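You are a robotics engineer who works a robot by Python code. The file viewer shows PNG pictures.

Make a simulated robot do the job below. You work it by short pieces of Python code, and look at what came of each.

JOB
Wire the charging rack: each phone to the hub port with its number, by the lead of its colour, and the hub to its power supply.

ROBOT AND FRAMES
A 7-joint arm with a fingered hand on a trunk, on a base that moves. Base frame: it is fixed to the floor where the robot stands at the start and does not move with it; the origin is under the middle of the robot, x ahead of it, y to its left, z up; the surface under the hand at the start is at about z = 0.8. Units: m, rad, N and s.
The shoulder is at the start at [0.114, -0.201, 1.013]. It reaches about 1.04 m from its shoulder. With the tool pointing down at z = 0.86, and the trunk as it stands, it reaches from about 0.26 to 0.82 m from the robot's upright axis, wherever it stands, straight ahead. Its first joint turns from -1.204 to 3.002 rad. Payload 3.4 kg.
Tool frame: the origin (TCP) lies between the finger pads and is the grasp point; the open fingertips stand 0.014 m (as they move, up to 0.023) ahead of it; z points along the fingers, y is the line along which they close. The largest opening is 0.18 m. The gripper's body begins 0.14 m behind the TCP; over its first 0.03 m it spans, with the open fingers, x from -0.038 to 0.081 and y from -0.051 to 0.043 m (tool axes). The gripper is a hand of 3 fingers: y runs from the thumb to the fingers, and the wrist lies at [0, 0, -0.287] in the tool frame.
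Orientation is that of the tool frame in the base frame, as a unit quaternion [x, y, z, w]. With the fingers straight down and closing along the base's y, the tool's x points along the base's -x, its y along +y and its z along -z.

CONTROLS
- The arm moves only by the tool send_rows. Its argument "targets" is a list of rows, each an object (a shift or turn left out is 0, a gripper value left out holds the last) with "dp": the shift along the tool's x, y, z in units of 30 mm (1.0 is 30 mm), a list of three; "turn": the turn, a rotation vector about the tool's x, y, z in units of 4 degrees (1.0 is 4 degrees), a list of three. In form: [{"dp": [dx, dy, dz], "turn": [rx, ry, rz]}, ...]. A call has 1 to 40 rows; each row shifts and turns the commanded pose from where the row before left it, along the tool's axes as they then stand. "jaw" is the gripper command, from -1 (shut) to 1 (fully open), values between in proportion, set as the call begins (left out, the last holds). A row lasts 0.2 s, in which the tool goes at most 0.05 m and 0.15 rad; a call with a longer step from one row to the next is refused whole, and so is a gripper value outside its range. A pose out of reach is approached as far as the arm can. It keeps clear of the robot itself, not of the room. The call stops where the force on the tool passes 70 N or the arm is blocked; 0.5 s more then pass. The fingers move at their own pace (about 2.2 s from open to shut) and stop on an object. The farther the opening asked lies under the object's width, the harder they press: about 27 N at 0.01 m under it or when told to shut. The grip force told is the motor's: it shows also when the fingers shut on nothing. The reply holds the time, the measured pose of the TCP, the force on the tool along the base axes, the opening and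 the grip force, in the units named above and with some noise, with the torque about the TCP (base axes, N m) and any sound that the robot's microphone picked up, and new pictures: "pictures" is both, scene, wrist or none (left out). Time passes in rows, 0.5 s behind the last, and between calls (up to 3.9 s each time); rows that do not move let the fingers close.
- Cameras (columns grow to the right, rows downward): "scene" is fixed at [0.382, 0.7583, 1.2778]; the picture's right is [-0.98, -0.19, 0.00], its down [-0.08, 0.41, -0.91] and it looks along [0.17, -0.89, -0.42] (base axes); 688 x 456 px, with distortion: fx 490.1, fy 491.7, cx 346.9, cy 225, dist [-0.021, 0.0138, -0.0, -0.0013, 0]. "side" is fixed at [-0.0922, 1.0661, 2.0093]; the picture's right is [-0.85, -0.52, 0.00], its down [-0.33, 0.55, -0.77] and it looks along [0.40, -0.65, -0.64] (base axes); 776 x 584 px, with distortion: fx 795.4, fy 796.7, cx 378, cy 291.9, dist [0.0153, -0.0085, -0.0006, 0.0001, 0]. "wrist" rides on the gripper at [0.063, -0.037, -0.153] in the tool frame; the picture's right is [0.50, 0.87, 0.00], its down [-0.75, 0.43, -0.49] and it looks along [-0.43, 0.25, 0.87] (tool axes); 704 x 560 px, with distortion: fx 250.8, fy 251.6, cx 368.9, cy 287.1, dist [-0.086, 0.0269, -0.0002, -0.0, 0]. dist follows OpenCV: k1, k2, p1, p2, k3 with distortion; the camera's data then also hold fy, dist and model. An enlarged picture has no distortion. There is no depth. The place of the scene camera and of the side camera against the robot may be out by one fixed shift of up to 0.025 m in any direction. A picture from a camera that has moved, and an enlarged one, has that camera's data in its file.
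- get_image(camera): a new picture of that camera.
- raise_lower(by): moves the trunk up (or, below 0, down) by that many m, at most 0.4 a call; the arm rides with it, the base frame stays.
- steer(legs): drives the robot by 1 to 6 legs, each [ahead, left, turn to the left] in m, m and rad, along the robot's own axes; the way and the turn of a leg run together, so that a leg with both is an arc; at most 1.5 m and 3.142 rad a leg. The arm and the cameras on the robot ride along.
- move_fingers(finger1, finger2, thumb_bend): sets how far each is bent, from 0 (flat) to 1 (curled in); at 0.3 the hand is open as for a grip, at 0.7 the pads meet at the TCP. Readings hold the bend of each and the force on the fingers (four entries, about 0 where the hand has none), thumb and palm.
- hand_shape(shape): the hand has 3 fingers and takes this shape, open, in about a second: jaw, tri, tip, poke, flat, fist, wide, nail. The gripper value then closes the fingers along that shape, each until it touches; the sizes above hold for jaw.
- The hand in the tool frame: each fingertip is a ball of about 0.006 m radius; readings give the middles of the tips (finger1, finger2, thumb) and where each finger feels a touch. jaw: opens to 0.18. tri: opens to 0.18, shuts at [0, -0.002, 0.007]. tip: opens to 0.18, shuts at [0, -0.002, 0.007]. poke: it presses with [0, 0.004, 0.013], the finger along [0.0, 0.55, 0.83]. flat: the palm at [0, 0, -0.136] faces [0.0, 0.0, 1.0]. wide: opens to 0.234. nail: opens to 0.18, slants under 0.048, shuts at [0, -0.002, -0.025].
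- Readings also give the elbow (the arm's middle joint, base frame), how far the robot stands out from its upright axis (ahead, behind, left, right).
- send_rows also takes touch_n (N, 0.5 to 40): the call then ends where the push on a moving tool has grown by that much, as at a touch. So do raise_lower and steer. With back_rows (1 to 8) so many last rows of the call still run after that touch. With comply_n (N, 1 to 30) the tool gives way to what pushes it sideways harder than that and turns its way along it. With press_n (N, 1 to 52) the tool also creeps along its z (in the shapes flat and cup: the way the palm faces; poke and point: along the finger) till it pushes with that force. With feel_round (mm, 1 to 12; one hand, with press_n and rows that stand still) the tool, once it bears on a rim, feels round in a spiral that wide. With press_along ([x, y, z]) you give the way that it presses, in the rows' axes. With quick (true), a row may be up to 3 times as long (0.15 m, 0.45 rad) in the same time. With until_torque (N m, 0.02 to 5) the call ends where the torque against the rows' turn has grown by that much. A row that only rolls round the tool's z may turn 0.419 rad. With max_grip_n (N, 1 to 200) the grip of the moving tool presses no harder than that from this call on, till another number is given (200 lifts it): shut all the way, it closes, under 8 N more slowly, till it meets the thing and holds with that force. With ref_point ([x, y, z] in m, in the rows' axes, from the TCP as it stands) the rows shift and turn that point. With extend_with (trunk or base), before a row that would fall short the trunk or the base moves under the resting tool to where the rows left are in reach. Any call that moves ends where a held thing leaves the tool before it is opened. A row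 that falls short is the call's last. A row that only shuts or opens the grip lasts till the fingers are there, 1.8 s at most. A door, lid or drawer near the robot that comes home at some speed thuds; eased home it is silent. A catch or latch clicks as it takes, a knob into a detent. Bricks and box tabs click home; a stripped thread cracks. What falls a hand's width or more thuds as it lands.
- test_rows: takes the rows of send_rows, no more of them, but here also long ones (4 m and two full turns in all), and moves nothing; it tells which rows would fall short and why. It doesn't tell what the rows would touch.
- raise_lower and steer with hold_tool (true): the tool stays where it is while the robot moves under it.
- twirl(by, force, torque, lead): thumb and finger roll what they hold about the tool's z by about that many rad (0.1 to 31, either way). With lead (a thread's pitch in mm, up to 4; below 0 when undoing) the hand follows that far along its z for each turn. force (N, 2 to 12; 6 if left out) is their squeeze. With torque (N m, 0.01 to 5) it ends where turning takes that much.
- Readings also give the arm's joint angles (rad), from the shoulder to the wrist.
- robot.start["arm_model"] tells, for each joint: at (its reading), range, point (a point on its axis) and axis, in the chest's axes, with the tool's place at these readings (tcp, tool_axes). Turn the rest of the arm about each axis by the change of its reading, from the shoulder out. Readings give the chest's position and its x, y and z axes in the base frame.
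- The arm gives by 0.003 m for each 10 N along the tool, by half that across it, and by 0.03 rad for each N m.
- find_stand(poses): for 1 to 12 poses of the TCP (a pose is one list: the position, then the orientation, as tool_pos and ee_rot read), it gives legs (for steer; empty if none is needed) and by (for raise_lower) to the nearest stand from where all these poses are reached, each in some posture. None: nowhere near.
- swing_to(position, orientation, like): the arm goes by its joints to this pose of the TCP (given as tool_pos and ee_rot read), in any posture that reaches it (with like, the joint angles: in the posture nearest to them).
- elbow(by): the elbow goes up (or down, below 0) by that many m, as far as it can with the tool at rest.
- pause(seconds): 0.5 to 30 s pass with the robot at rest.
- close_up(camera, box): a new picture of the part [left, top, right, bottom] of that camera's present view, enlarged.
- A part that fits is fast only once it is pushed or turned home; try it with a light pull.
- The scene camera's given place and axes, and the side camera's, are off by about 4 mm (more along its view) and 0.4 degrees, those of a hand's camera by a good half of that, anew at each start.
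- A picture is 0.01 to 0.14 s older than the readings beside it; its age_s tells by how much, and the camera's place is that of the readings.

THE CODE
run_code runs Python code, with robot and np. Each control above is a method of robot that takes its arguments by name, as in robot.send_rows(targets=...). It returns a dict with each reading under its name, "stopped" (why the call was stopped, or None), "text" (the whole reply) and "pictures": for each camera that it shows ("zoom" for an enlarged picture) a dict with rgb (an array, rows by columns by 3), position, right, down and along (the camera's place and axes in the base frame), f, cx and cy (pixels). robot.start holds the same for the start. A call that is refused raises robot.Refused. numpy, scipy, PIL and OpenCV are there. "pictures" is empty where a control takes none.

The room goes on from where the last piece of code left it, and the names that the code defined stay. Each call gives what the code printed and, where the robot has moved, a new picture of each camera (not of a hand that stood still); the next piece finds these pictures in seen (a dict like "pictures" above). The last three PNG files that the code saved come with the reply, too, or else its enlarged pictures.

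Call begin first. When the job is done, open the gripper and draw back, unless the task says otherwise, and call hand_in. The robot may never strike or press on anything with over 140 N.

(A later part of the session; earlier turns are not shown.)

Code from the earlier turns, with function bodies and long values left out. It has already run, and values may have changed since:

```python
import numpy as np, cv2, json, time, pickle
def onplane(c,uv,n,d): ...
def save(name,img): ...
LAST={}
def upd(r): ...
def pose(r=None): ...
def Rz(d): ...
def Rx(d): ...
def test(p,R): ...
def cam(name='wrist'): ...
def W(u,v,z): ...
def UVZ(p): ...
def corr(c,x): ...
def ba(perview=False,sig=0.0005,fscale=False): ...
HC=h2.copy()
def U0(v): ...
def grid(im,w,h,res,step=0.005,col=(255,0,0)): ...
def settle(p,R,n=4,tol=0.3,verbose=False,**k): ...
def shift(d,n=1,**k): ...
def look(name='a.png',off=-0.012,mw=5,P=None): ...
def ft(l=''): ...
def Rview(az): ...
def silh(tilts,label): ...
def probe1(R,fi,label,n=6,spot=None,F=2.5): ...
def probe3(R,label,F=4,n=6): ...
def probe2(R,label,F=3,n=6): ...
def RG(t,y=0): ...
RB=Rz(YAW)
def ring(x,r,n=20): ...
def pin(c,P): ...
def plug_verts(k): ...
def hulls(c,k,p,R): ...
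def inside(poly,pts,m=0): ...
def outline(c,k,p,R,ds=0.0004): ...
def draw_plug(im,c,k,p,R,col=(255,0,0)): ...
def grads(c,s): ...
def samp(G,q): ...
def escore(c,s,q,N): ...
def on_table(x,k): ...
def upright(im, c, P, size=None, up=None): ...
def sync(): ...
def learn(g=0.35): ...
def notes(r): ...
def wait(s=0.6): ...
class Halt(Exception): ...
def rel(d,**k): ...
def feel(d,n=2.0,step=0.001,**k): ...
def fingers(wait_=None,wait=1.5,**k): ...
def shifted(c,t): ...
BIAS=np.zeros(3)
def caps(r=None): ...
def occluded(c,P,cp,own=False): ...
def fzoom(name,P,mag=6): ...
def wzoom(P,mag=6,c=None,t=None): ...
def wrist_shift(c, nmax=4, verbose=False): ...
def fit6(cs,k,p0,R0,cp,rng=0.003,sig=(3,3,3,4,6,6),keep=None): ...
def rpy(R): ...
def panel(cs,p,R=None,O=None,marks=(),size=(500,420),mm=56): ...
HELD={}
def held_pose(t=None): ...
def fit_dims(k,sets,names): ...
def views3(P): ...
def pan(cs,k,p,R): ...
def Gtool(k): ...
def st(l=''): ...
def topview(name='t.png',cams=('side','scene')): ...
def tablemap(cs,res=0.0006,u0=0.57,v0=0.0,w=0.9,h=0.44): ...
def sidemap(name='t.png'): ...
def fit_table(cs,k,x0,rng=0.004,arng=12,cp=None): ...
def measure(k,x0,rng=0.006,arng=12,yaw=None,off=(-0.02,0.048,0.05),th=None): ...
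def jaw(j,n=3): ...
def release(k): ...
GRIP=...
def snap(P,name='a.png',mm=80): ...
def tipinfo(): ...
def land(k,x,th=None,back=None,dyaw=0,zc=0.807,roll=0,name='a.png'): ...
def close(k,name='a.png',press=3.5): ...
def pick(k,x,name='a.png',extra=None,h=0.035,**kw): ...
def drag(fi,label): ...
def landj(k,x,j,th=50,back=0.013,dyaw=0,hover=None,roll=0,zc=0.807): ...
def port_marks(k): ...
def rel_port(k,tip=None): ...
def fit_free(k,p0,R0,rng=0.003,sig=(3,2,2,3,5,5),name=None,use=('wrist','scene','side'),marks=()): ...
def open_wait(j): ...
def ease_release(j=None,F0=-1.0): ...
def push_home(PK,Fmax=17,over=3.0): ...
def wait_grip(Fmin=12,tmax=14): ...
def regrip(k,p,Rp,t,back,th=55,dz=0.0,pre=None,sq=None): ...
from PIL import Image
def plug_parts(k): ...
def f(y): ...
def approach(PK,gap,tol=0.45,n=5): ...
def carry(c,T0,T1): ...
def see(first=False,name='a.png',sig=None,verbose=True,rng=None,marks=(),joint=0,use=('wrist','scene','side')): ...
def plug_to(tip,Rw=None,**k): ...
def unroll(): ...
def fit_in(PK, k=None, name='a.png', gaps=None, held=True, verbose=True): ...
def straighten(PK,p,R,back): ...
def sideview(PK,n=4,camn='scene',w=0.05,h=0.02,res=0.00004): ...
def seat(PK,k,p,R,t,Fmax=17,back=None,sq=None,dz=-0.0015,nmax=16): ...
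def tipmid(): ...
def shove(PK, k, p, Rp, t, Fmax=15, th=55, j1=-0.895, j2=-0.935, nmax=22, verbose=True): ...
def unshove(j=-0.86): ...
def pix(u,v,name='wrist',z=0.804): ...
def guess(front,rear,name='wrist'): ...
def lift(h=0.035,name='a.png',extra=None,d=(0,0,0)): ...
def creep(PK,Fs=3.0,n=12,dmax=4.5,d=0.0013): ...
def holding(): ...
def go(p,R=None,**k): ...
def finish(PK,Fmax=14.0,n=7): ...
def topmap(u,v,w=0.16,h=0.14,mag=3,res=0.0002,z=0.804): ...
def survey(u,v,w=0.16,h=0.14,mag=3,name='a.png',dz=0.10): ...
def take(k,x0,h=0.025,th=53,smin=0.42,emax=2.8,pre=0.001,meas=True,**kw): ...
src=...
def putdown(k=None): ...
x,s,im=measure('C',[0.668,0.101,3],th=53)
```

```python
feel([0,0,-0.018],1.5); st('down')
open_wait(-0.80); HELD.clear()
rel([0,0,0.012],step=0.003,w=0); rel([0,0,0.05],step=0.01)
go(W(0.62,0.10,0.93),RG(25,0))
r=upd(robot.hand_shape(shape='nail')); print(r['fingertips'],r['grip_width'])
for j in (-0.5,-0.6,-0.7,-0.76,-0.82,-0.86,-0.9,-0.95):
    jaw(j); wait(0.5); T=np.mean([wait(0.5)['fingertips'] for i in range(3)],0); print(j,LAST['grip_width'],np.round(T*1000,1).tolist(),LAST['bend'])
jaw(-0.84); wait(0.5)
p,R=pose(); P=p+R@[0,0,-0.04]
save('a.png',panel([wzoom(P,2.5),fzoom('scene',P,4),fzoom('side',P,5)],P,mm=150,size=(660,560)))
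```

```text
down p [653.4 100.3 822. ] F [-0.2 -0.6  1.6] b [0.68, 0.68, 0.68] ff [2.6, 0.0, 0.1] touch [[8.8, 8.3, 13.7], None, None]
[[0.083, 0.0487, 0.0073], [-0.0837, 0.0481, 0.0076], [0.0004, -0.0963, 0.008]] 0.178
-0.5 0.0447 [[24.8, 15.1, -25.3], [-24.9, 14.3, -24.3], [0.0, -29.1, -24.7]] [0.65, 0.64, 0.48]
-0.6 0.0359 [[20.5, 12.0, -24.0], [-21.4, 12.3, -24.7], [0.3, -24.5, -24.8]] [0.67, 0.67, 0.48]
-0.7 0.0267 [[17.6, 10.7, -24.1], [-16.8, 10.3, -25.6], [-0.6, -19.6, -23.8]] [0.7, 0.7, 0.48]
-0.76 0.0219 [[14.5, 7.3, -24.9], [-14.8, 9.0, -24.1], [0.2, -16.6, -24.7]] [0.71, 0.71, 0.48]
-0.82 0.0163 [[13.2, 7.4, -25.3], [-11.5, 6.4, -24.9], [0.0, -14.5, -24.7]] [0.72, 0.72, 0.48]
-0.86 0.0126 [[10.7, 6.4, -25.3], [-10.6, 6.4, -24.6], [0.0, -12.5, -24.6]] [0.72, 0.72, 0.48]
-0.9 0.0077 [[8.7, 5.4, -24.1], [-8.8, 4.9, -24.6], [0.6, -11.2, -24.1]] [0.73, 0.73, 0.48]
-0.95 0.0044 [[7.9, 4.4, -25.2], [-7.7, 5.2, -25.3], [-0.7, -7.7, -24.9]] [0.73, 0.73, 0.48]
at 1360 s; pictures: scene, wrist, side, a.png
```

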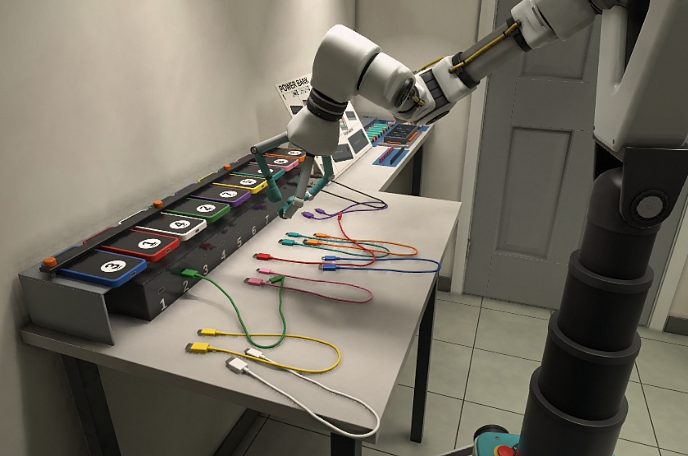

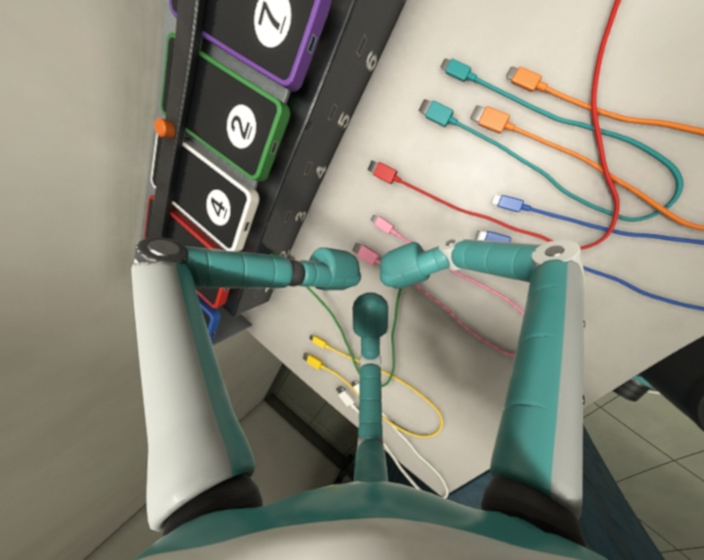

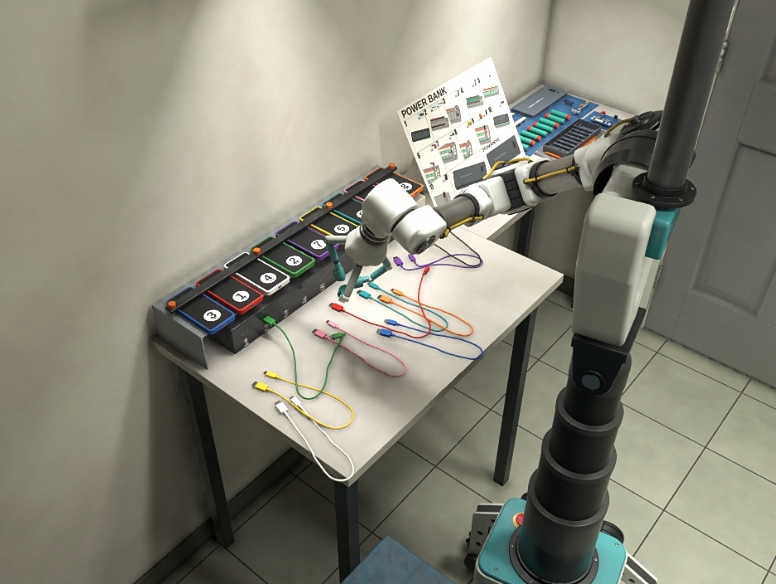

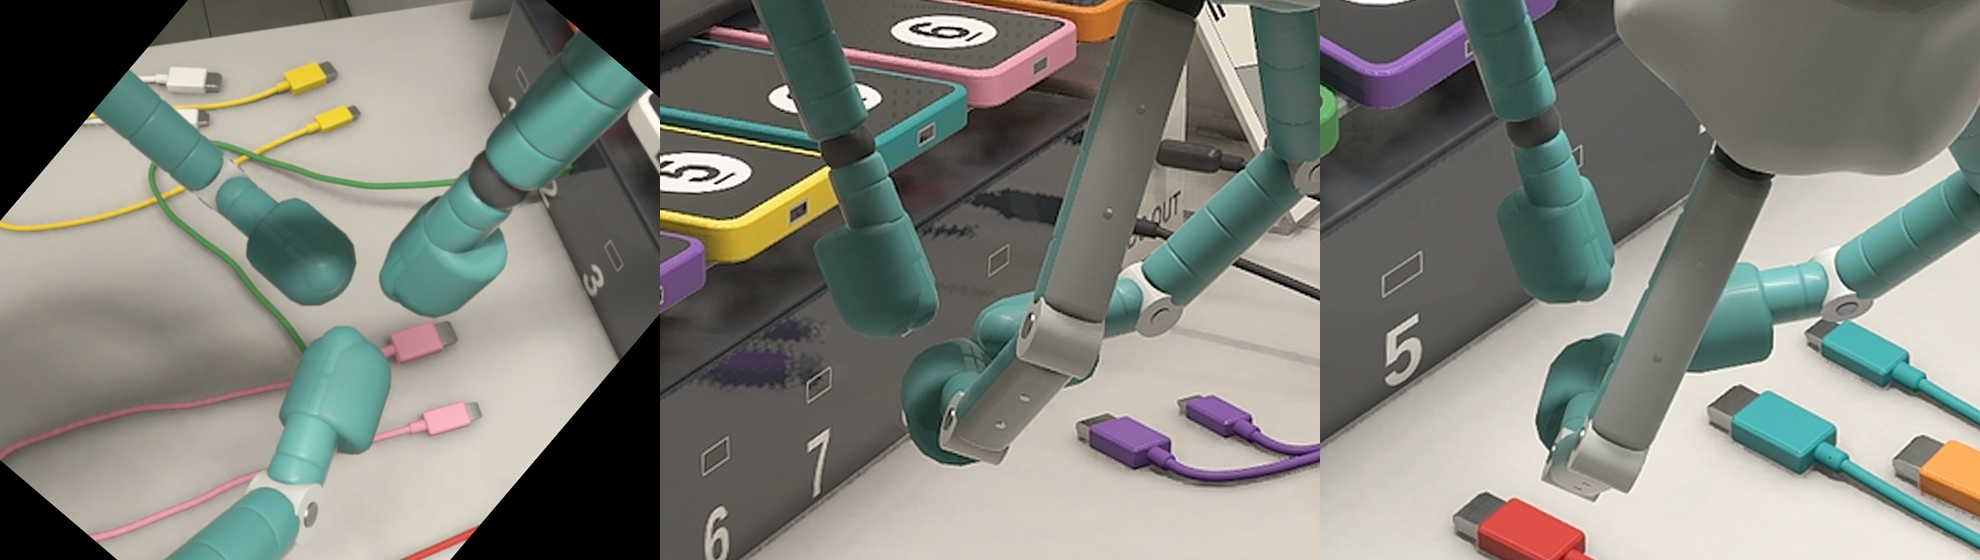

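```python
c=corr(cam(),HC); p,R=pose()
def on_finger(uv,az,off=0):
    e=R@Rz(az)@[1,0,0]; n=R@Rz(az)@[0,1,0]
    if n@(c['position']-p)<0: n=-n
    P=onplane(c,[uv],n,n@p+off)[0]-p; return np.round([P@e*1000,P@R[:,2]*1000],1)
print('f1 dist',on_finger((452,252),30,0.0075),'knuckle',on_finger((552,251),30,0.0085))
print('th dist',on_finger((298,272),270,0.0),'knuckle',on_finger((160,250),270,0.0085))
print(LAST['fingertips'])
z=robot.close_up(camera='wrist',box=[380,170,600,345])['pictures']['zoom']; z=corr(z,HC); im=z['rgb'].copy()
e=R@Rz(30)@[1,0,0]
for r_ in range(10,100,10):
    for z_ in range(-20,-90,-10):
        u=pin(z,p+e*r_/1000+R[:,2]*z_/1000)[0][0]; cv2.circle(im,(int(u[0]),int(u[1])),2,(255,0,0),-1); cv2.putText(im,f'{r_},{-z_}',(int(u[0]),int(u[1])-4),0,0.3,(255,255,0),1)
save('a.png',im)
```

```text
f1 dist [ 47.5 -47.5] knuckle [ 73.2 -80.8]
th dist [ 40.6 -47.8] knuckle [ 79.4 -86.9]
[[0.0123, 0.0069, -0.0247], [-0.0118, 0.0071, -0.025], [-0.0003, -0.0128, -0.0247]]
at 1360 s; pictures: a.png
```

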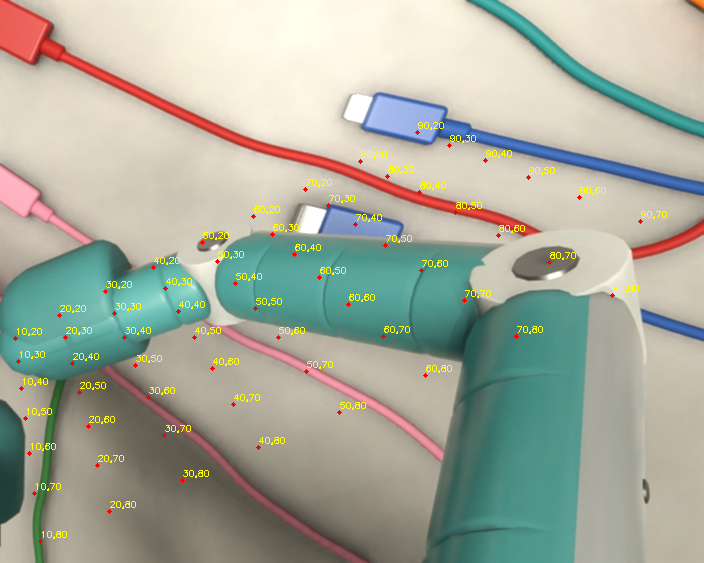

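```python
src='''
def Gtool(k): return np.array([0,GRIP[k]['r']/2,-0.0247 if LAST['shape']=='nail' else 0.007])
def caps(r=None):
    r=r or LAST; p,R=pose(r); p=p+BIAS; out=[]; nail=r['shape']=='nail' and r['grip_width']<0.05
    for t,az in zip(r['fingertips'],(30,150,270)):
        e=Rz(az)@[1,0,0]; t=np.array(t); f=lambda a,b: p+R@(t+e*a/1000+np.array([0,0,b/1000]))
        if not nail: out+=[(f(0,0),f(0.1,0),0.0058),(f(7.5,2),f(15,-6.5),0.0128),(f(15,-10),f(29,-28),0.0075),(f(29,-28),f(46,-80),0.0085),(f(46,-80),f(22,-155),0.009)]
        elif az==270: out+=[(f(0,0),f(0.1,0),0.0058),(f(7.5,2),f(15,-6.5),0.0128),(f(15,-10),f(29,-26),0.0075),(f(29,-26),f(66,-62),0.0085),(f(66,-62),f(22,-123),0.009)]
        else: out+=[(f(0,0),f(0.1,0),0.0058),(f(6.4,4.4),f(16.3,-1),0.0128),(f(17.5,-4.3),f(36,-17),0.0075),(f(36,-17),f(62,-56),0.0085),(f(62,-56),f(22,-123),0.009)]
    out.append((p+R@[0,0,-0.175],p+R@[0,0,-0.2],0.05)); out.append((p+R@[0,0,-0.2],p+R@[0,0,-0.3],0.045))
    out.append((p+R@[0.07,-0.04,-0.165],p+R@[0.04,-0.02,-0.185],0.017))
    return out
'''
exec(src); open('/workdir/lib30.py','w').write(src)
x,s,im=measure('C',[0.670,0.099,2],th=27,off=(-0.03,0.04,0.05))
e=landj('C',x,-0.81,back=0.016,th=27)
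snap(HELD['Gw'],mm=70)
```

```text
fit C [673.   98.6   1. ] 0.55
  landed [ 0.9 -0.4  6.2] x [ 12.8 -13.3] h [14.1 13.2]
  touch p [674.6  98.3 794. ] F [ 0.1 -0.5  1.8] b [0.72, 0.71, 0.48] ff [0.0, 2.2, 0.1] touch [None, [-31.8, 17.0, -24.4], None]
at 1377 s; pictures: scene, wrist, side, a.png
```

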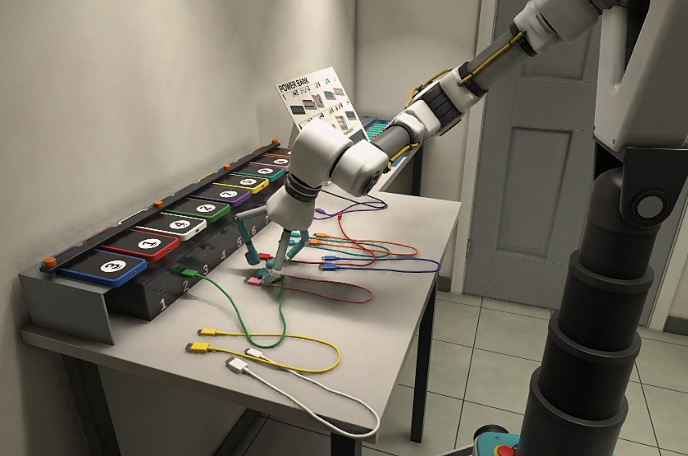

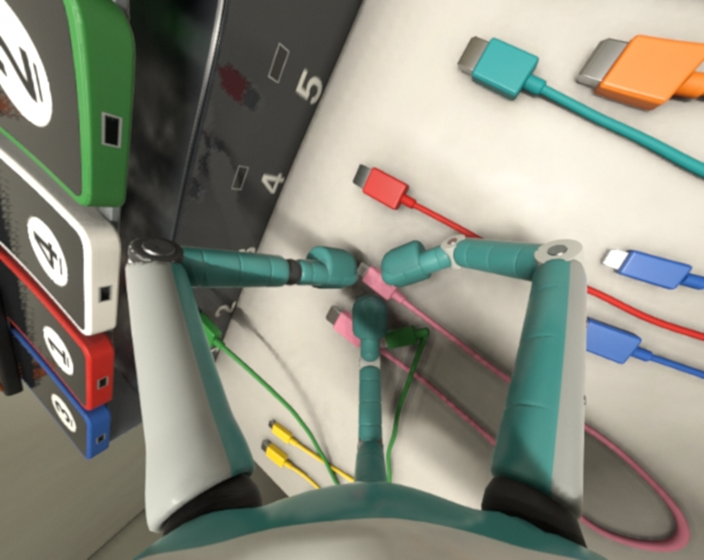

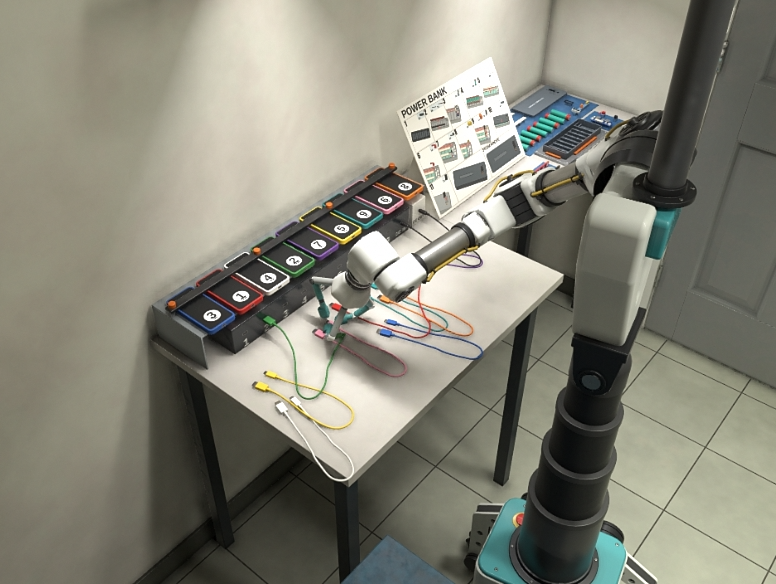

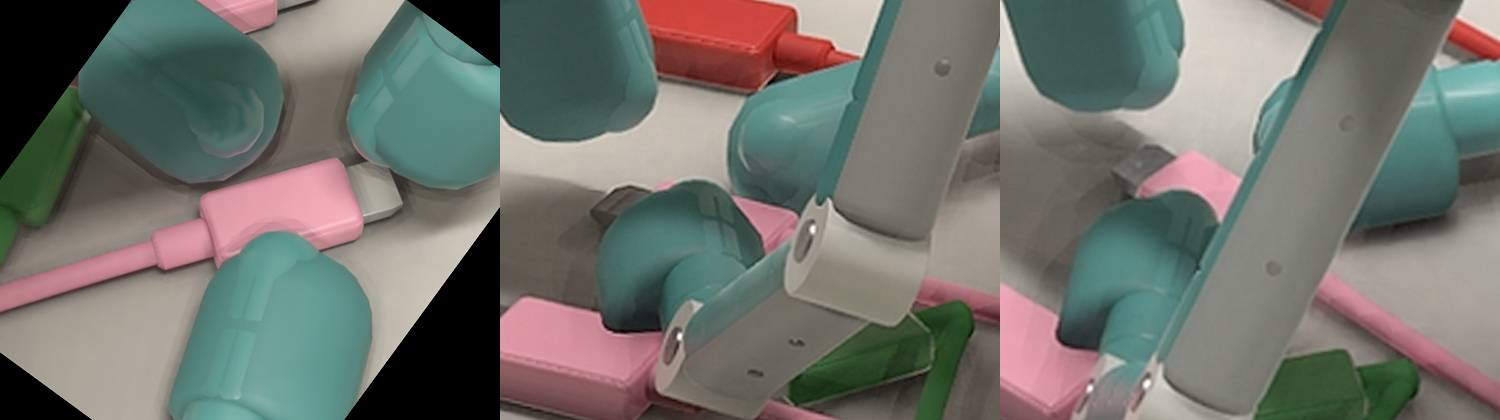

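```python
HELD.clear(); rel([0,0,0.012],step=0.003,w=0); rel(W(-0.02,0,0.08),step=0.012)
upd(robot.hand_shape(shape='jaw')); jaw(-0.75)
for P,R in ((W(0.60,-0.15,0.90),RG(20,0)),(W(0.617,-0.19,0.85),RG(0,8)),(W(0.617,-0.19,0.81),RG(0,8)),(W(0.60,-0.17,0.83),RG(0,90))):
    print(test(P,R).split('\n')[0][:200])
go(W(0.62,-0.05,0.92),RG(25,0),w=0)
go(W(0.61,-0.13,0.88),RG(10,0),w=0.8)
R0=RB@Rz(-82)@Rx(90); best=None
for rl in (90,-90):
  for yw in (-86,-78):
    R0=RB@Rz(yw)@Rx(rl); p0=W(0.618,-0.199,0.8056)
    p,R,q,t,img=fit_free('C',p0,R0,rng=0.0036,sig=(5,1,5,5,4,4),use=('wrist','scene'))
    s=sum(a*b for a,b in q); print(yw,np.round(UVZ(p)*1000,1),rpy(R),q,s)
    if best is None or s>best[0]: best=(s,p,R,img)
  break
_,pC,RC,img=best; save('a.png',img); print(LAST['joint angles'])
```

```text
every row is in reach
every row is in reach
every row is in reach
would fall short: row 6 (row 6: joint 3, 7 at its end (1 is at the shoulder); short by 0.041 m and 0.244 rad; another posture of the arm reaches the last pose; with extend_with the robot looks for a p
-86 [ 618.5 -197.3  805.3] [ 89.8   0.6 -80. ] [(228, 0.59), (127, 0.62)] 213.26
-78 [ 618.7 -197.5  805.1] [ 90.9  -0.3 -79.8] [(228, 0.58), (128, 0.61)] 210.32
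[0.738, 1.023, -1.089, 2.196, 0.918, -1.541, -1.866]
at 1390 s; pictures: scene, wrist, side, a.png
```

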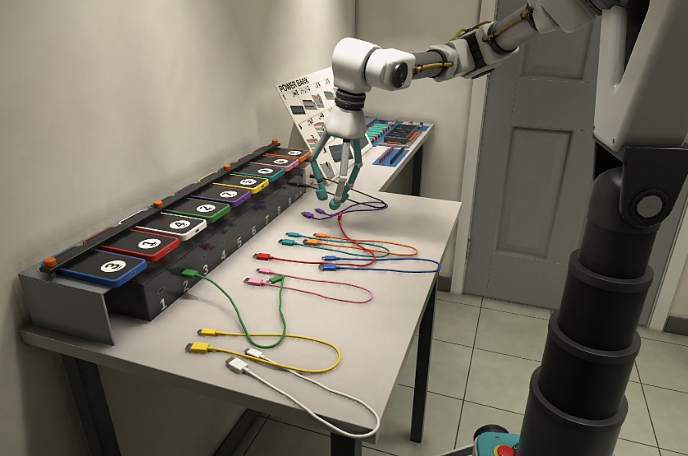

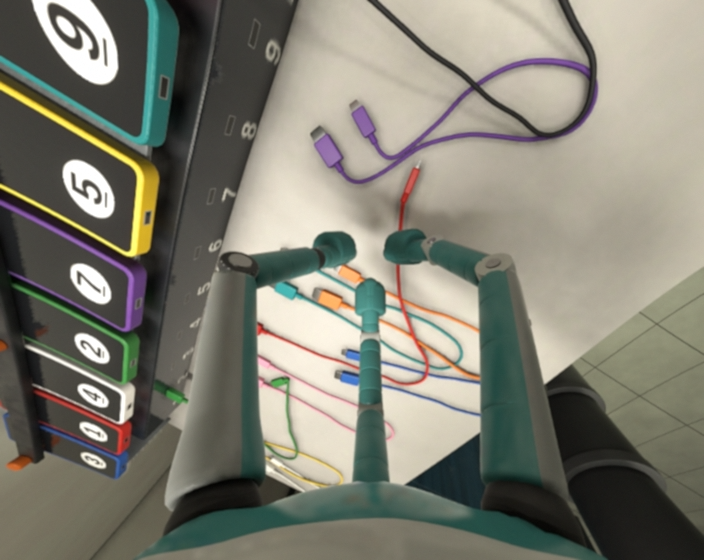

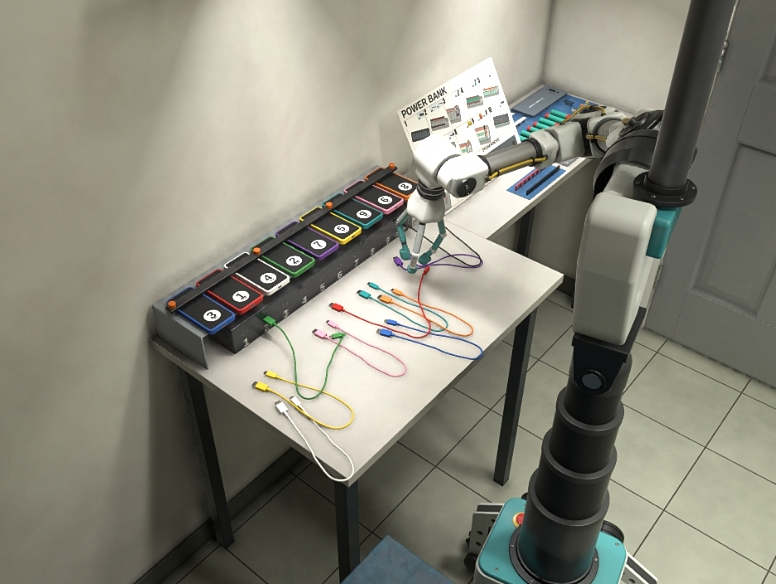

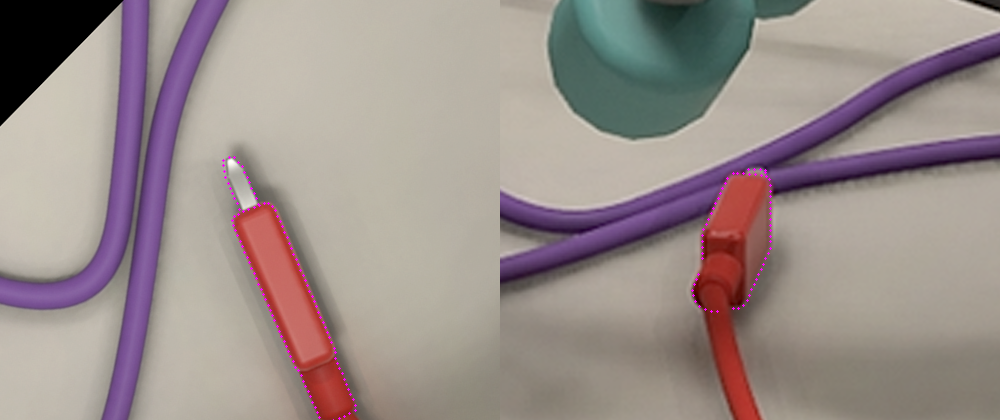

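```python
R=RG(0,10); Gw=pC-0.0112*RC[:,0]; Gw[2]=0.8092; G=np.array([0,-0.003,0.007]); pg=Gw-R@G
jaw(-0.82); go(pg+[0,0,0.03],R); go(pg+[0,0,0.014],R,step=0.005)
for i in range(4):
    e=UVZ(pose()[0]-pg)*1000
    if np.abs(e[:2]).max()<0.9: break
    go(pg+[0,0,0.014+0.001*(i%2*2-1)],R)
s=go(pg,R,step=0.002,touch_n=2); st(tipinfo()); print(UVZ(pose()[0]-pg)*1000,s)
jaw(-0.935,4); wait(1.0); st()
rel([0,0,0.015],step=0.003); st()
snap(Gw+[0,0,0.012],mm=70)
```

```text
x [ 13.2 -12. ] h [8.9 9.1] p [ 613.1 -186.5  815.8] F [-0.  -0.1  0.2] b [0.66, 0.66, 0.67] ff [0.1, 0.1, 0.0] touch []
[-0.5103  0.2359 -0.4   ] None
 p [ 613.2 -186.6  815.9] F [ 0.1 -0.  -0.1] b [0.7, 0.7, 0.68] ff [0.0, 0.0, 6.5] touch [None, None, [0.4, -6.3, 6.3]]
 p [ 615.6 -186.8  830.5] F [-0.5 -0.1 -0.5] b [0.7, 0.7, 0.68] ff [0.0, 0.0, 6.3] touch [None, None, [0.1, -5.6, 6.6]]
at 1405 s; pictures: scene, wrist, side, a.png
```

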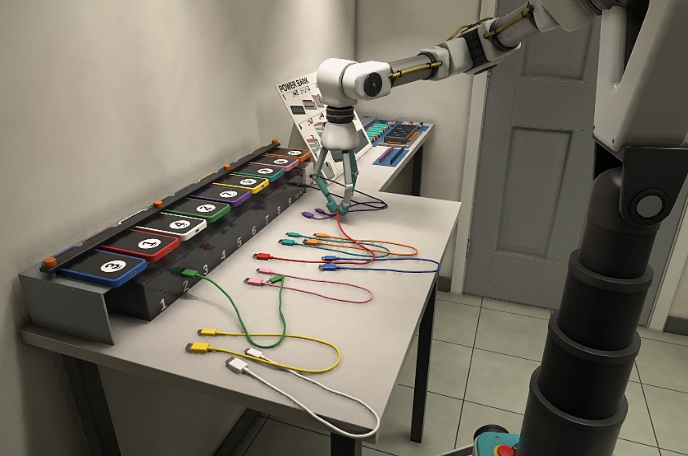

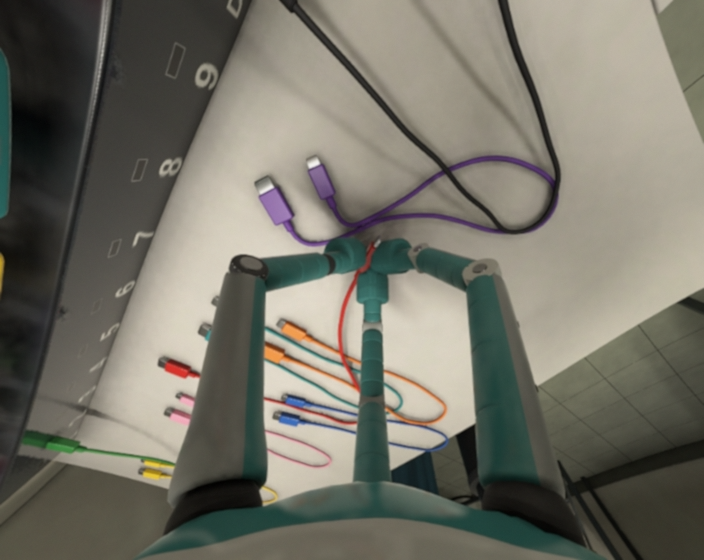

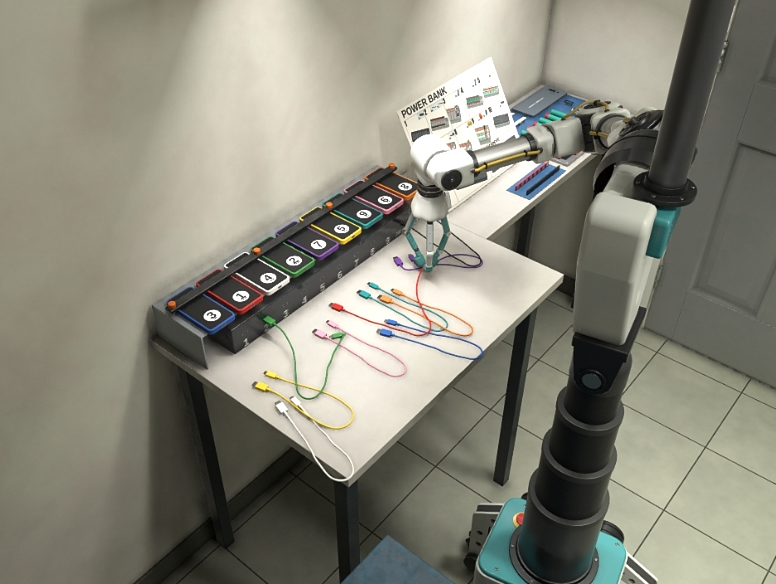

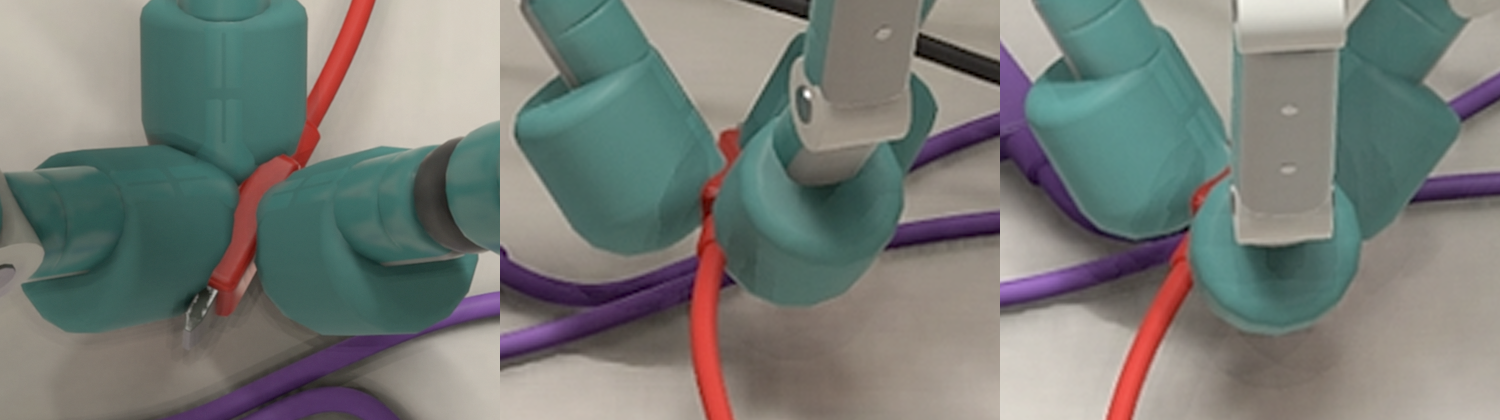

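```python
rel(W(-0.01,0.005,0.02),step=0.006)
P=W(0.585,-0.168,0.85)
for yw in (50,60,70,80,90):
    print(yw,test(P,RG(48,yw)).split('\n')[0][:140])
Image.new('RGB',(8,8)).save('t.png')
```

```text
50 every row is in reach
60 every row is in reach
70 would fall short: row 4, 5 (row 4: joint 7 at its end (1 is at the shoulder); short by 0.002 m and 0.122 rad; another posture of the arm rea
80 would fall short: row 4, 5 (row 4: joint 3, 7 at its end (1 is at the shoulder); short by 0.003 m and 0.244 rad; another posture of the arm 
90 would fall short: row 4, 5, 6 (row 4: joint 3, 7 at its end (1 is at the shoulder); short by 0.002 m and 0.209 rad; another posture of the a
at 1407 s; pictures: scene, wrist, side, t.png
```

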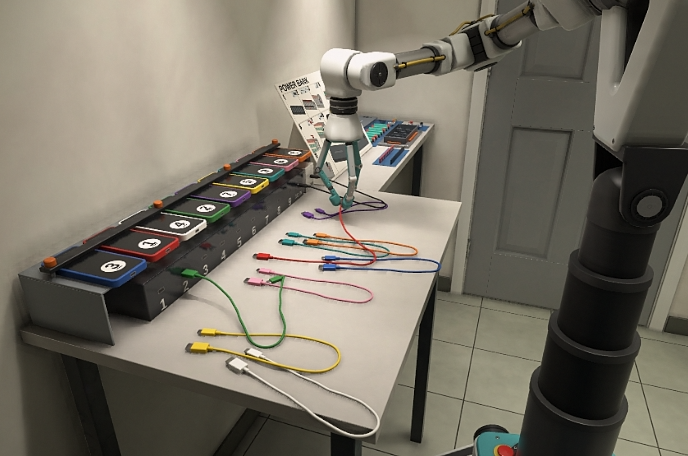

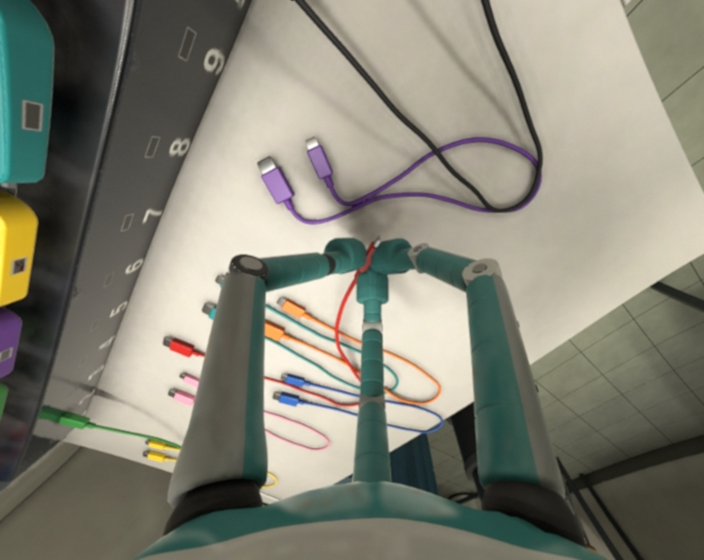

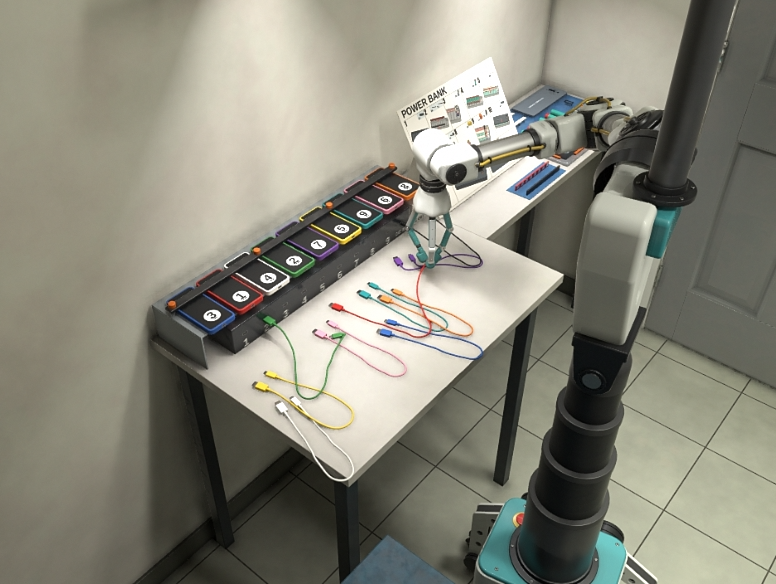

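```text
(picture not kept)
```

```python
go(W(0.575,-0.178,0.845),RG(48,60),step=0.008); st()
rel([0,0,-0.017],step=0.005)
feel([0,0,-0.02],1.5); st('down')
rel([0,0,0.002],lrn=False)
jaw(-0.70,4); wait(0.5); st('open')
hd=RB@Rz(60)@[1,0,0]
rel(-0.012*hd+[0,0,0.001],step=0.002,soft=True); rel([0,0,0.04],step=0.008,soft=True)
go(W(0.58,-0.09,0.90),RG(40,0),w=0.8)
save('a.png',topmap(0.585,-0.165,0.16,0.14))
```

```text
p [ 573.4 -177.7  844.9] F [ 0.3 -0.3  0.4] b [0.7, 0.7, 0.68] ff [0.0, 0.0, 6.5] touch [None, None, [0.5, -7.1, 5.7]]
down p [ 573.7 -177.9  815. ] F [-0.5  0.2  0.8] b [0.7, 0.7, 0.68] ff [0.1, 0.1, 7.0] touch [None, None, [0.0, -7.1, 6.2]]
open p [ 573.4 -178.5  819.5] F [ 0.1 -0.   7.1] b [0.64, 0.64, 0.64] ff [2.4, 4.8, 0.0] touch [[16.2, 13.0, 15.0], [-15.6, 12.0, 14.7], None]
at 1438 s; pictures: scene, wrist, side, a.png
```

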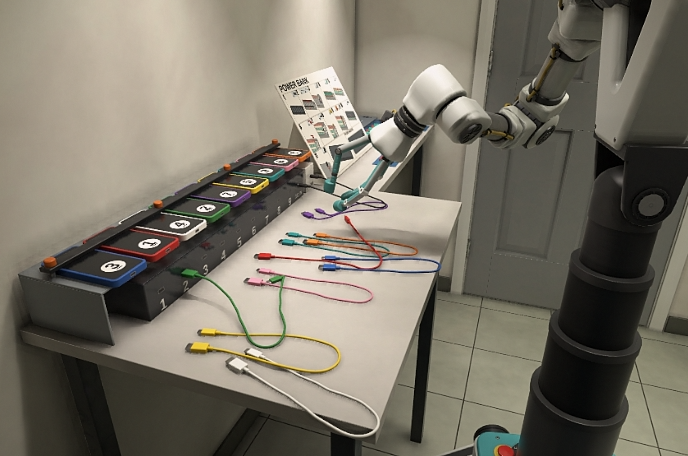

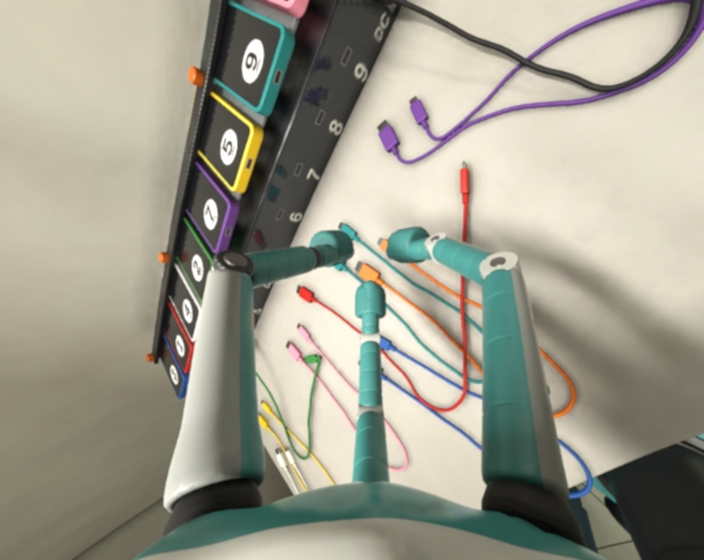

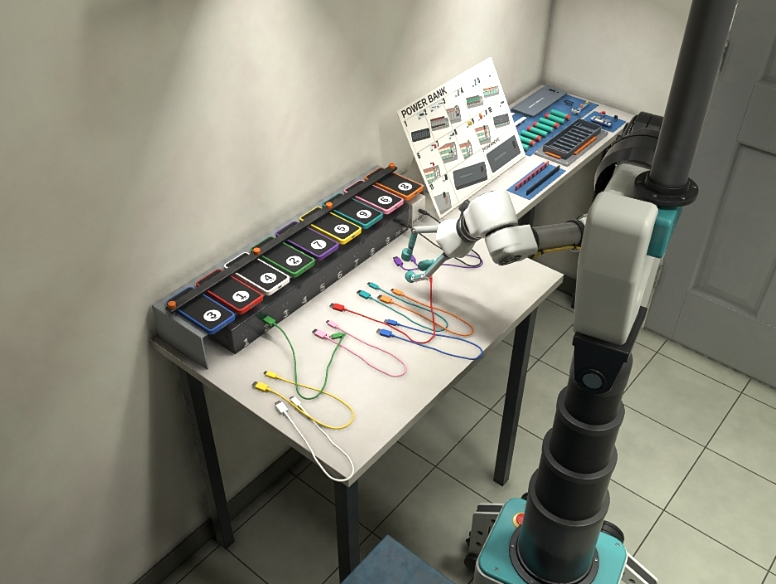

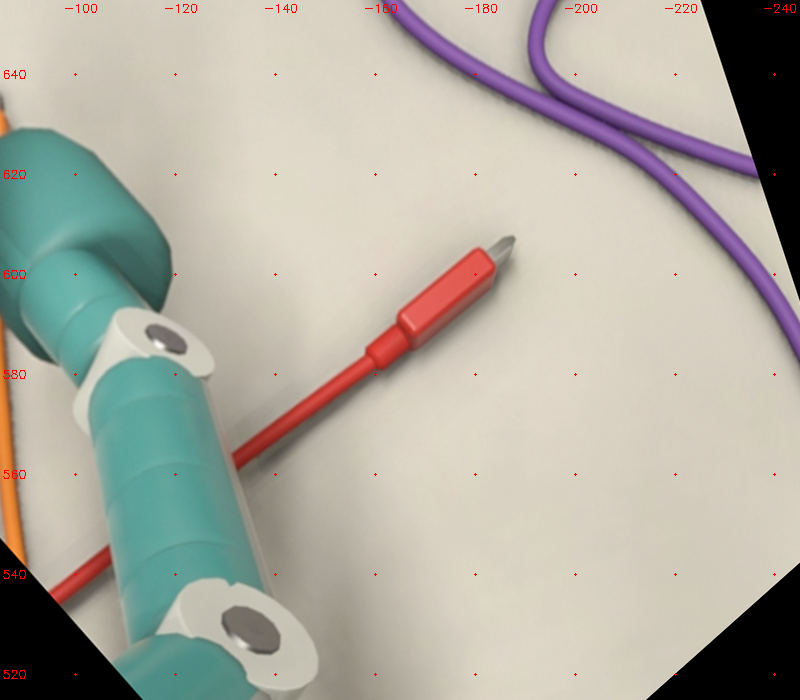

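```python
R=RG(40,0); hd=RB@Rz(39)@[1,0,0]; tip2=np.array(LAST['fingertips'][1])
ctr=W(0.5955,-0.1735,0.8108)
a=ctr-0.013*hd-R@tip2
go(a+[0,0,0.03],R); go(a,R,step=0.004,touch_n=2); st(tipinfo())
rel(0.016*hd,step=0.0015,touch_n=2); st()
rel(-0.008*hd,step=0.003,w=0); rel([0,0,0.03],w=0)
go(W(0.58,-0.08,0.90),RG(40,0),w=0.8)
save('a.png',topmap(0.595,-0.165,0.16,0.14))
```

```text
x [ 16.9 -17.2] h [9.2 9.9] p [ 588.  -199.4  821.2] F [ 0.3 -0.1 -0. ] b [0.64, 0.64, 0.64] ff [0.0, 0.0, 0.0] touch []
 p [ 601.8 -186.1  822.1] F [-0.2 -0.2  0.4] b [0.64, 0.64, 0.64] ff [0.1, 0.2, 0.1] touch []
at 1451 s; pictures: scene, wrist, side, a.png
```

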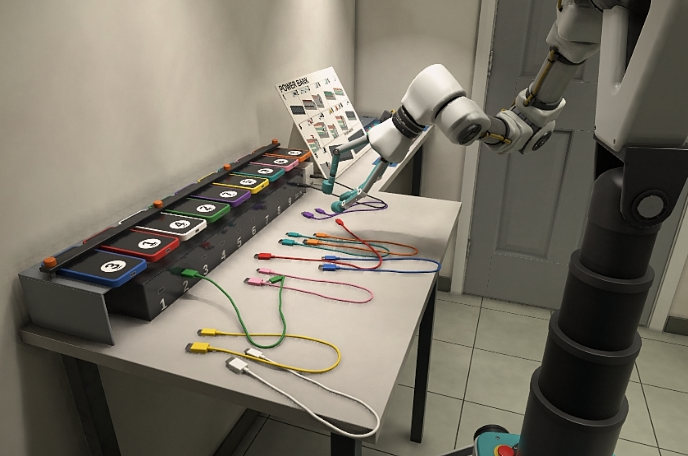

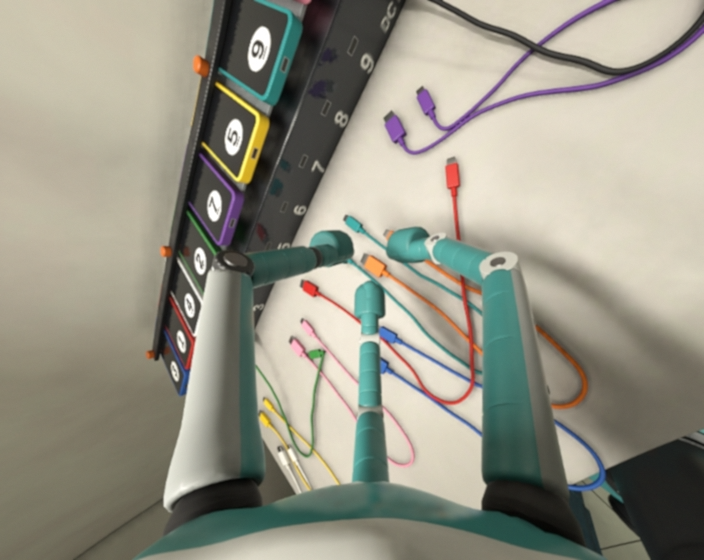

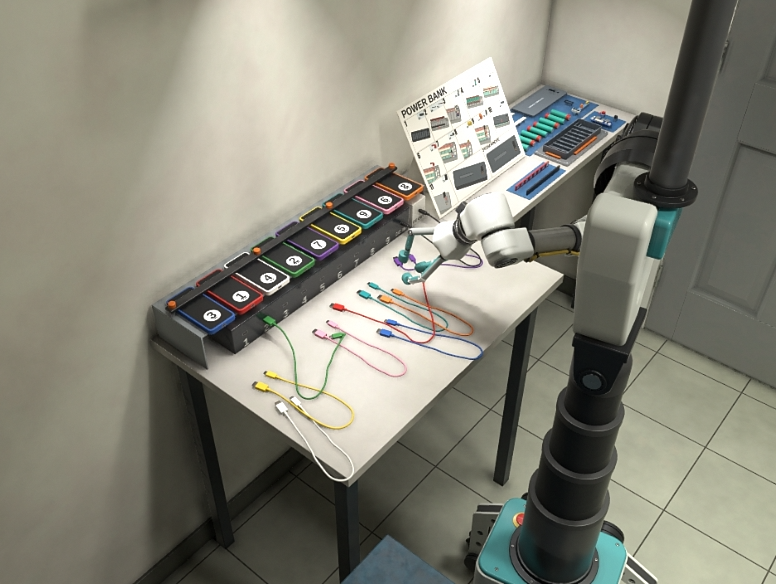

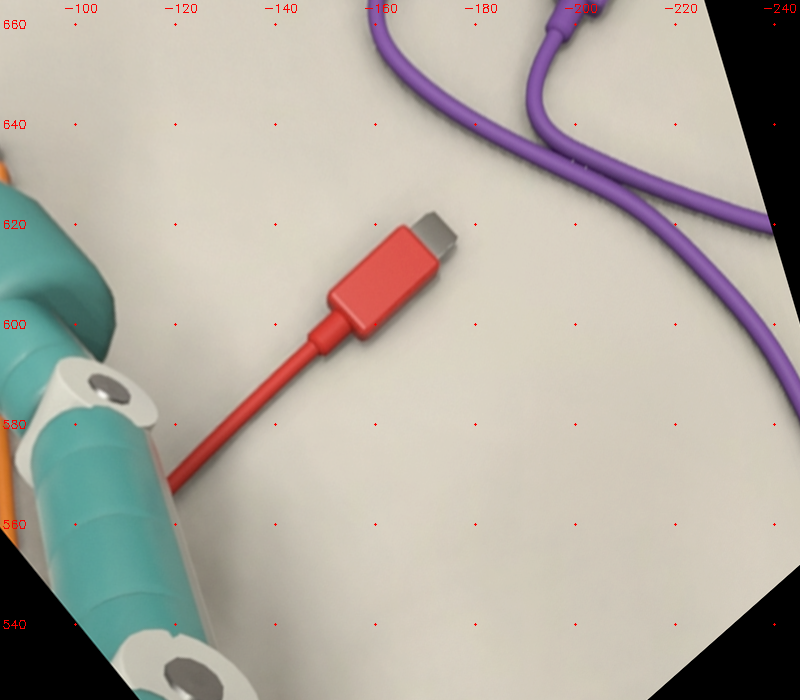

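```python
print(LAST['joint angles'],LAST['elbow'])
for P in (W(0.62,-0.12,0.86),W(0.615,-0.168,0.79)): print(test(P,RG(27,-45)).split('\n')[0][:200])
go(W(0.61,-0.11,0.90),RG(27,-20))
upd(robot.hand_shape(shape='nail')); jaw(-0.78)
x,s,im=measure('C',[0.6155,-0.169,-45],th=27,off=(-0.03,0.04,0.05))
e=landj('C',x,-0.81,back=0.016,th=27); print(LAST['fingertips'],LAST['joint angles'])
snap(HELD['Gw'],mm=70)
```

```text
[0.075, 0.695, -0.792, 2.389, -0.126, -1.611, -1.981] [0.169, -0.4068, 1.0081]
every row is in reach
every row is in reach
fit C [ 615.6 -168.9  -47. ] 0.57
  landed [-1.2  1.1  4.6] x [ 13.  -12.9] h [11.4 11.5]
  touch p [ 616.1 -167.8  792.4] F [ 0.3 -0.3  3.5] b [0.72, 0.72, 0.48] ff [3.8, 0.2, 0.0] touch [[7.1, 7.8, -18.7], None, None]
[[0.013, 0.0069, -0.0246], [-0.0129, 0.0076, -0.025], [-0.0002, -0.0149, -0.0242]] [0.161, 0.442, -0.576, 1.932, -0.028, -1.829, -1.557]
at 1469 s; pictures: scene, wrist, side, a.png
```

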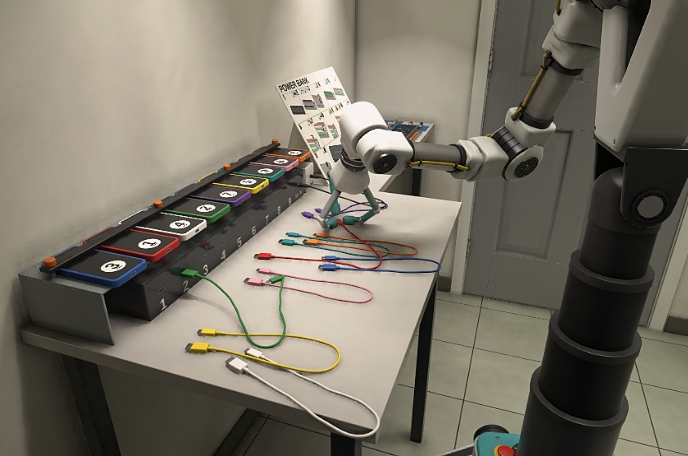

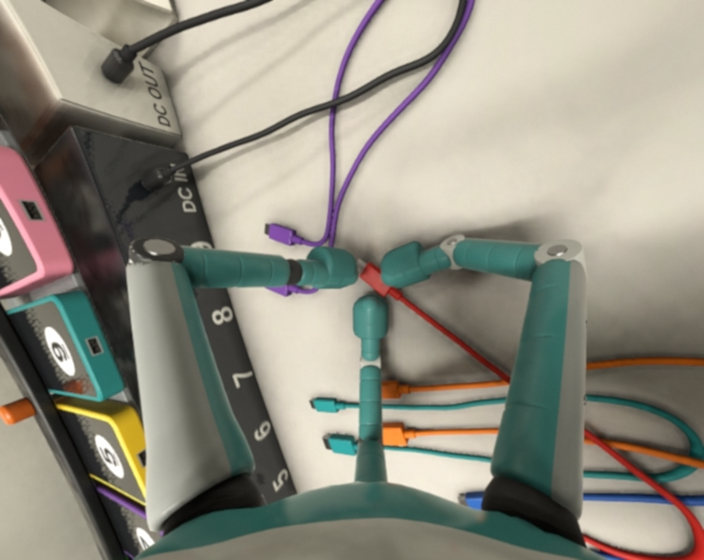

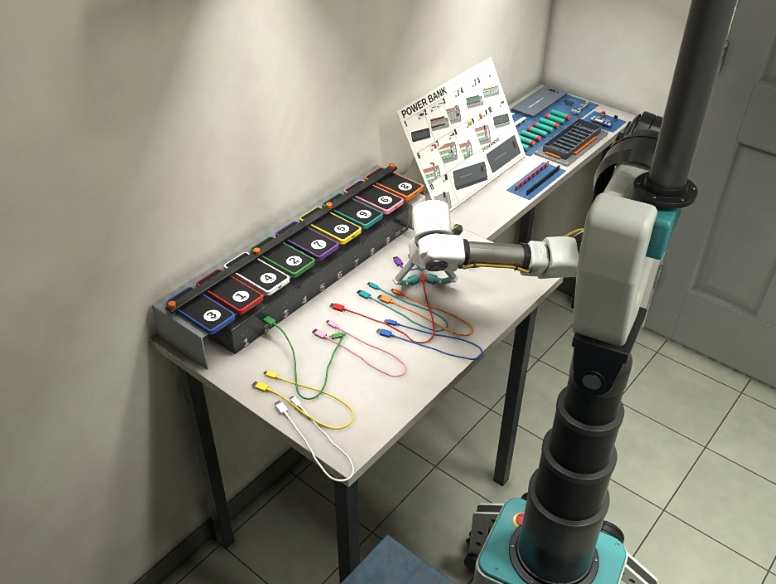

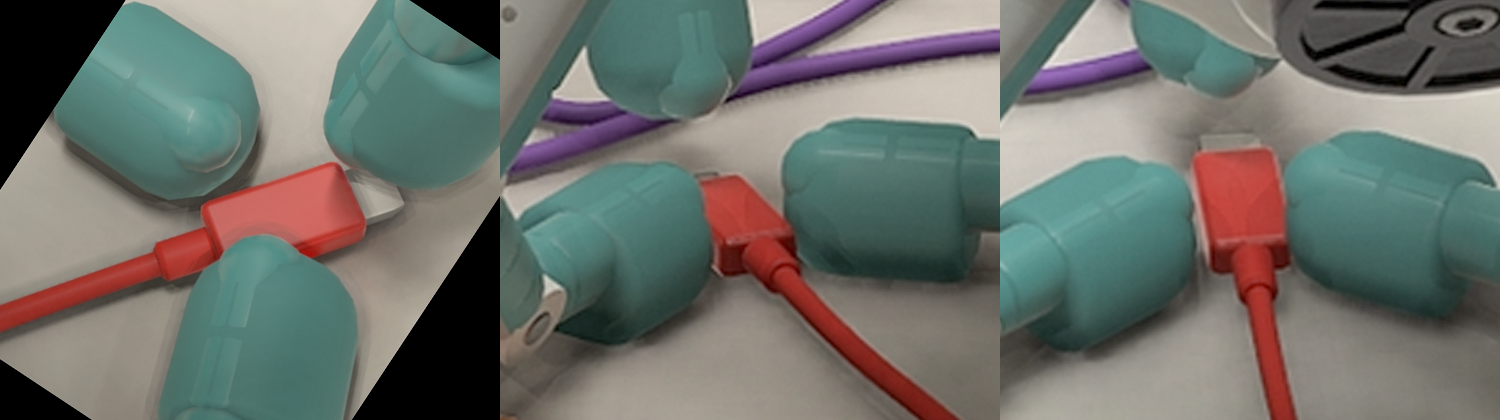

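```python
rel([0,0,0.008],step=0.003,lrn=False)
e=landj('C',x,-0.77,back=0.016,th=27); print(LAST['fingertips'])
if e[2]<2.0:
    rel([0,0,-0.0008],lrn=False); st('pre '+tipinfo())
    jaw(-0.885,4); st('sq '+tipinfo()); wait(1.0); st('sq '+tipinfo()); print(LAST['fingertips'])
snap(HELD['Gw'],mm=60)
```

```text
landed [-1.9 -1.   3.6] x [ 15.2 -15.2] h [10.9  9.9]
  touch p [ 614.1 -168.7  791.4] F [ 0.2 -0.5  2.2] b [0.71, 0.71, 0.48] ff [1.2, 0.7, 0.0] touch [[20.0, 15.4, -20.9], [-19.7, 16.4, -19.2], None]
[[0.0152, 0.0087, -0.0258], [-0.0152, 0.0081, -0.0245], [0.0, -0.0176, -0.0234]]
at 1480 s; pictures: scene, wrist, side, a.png
```

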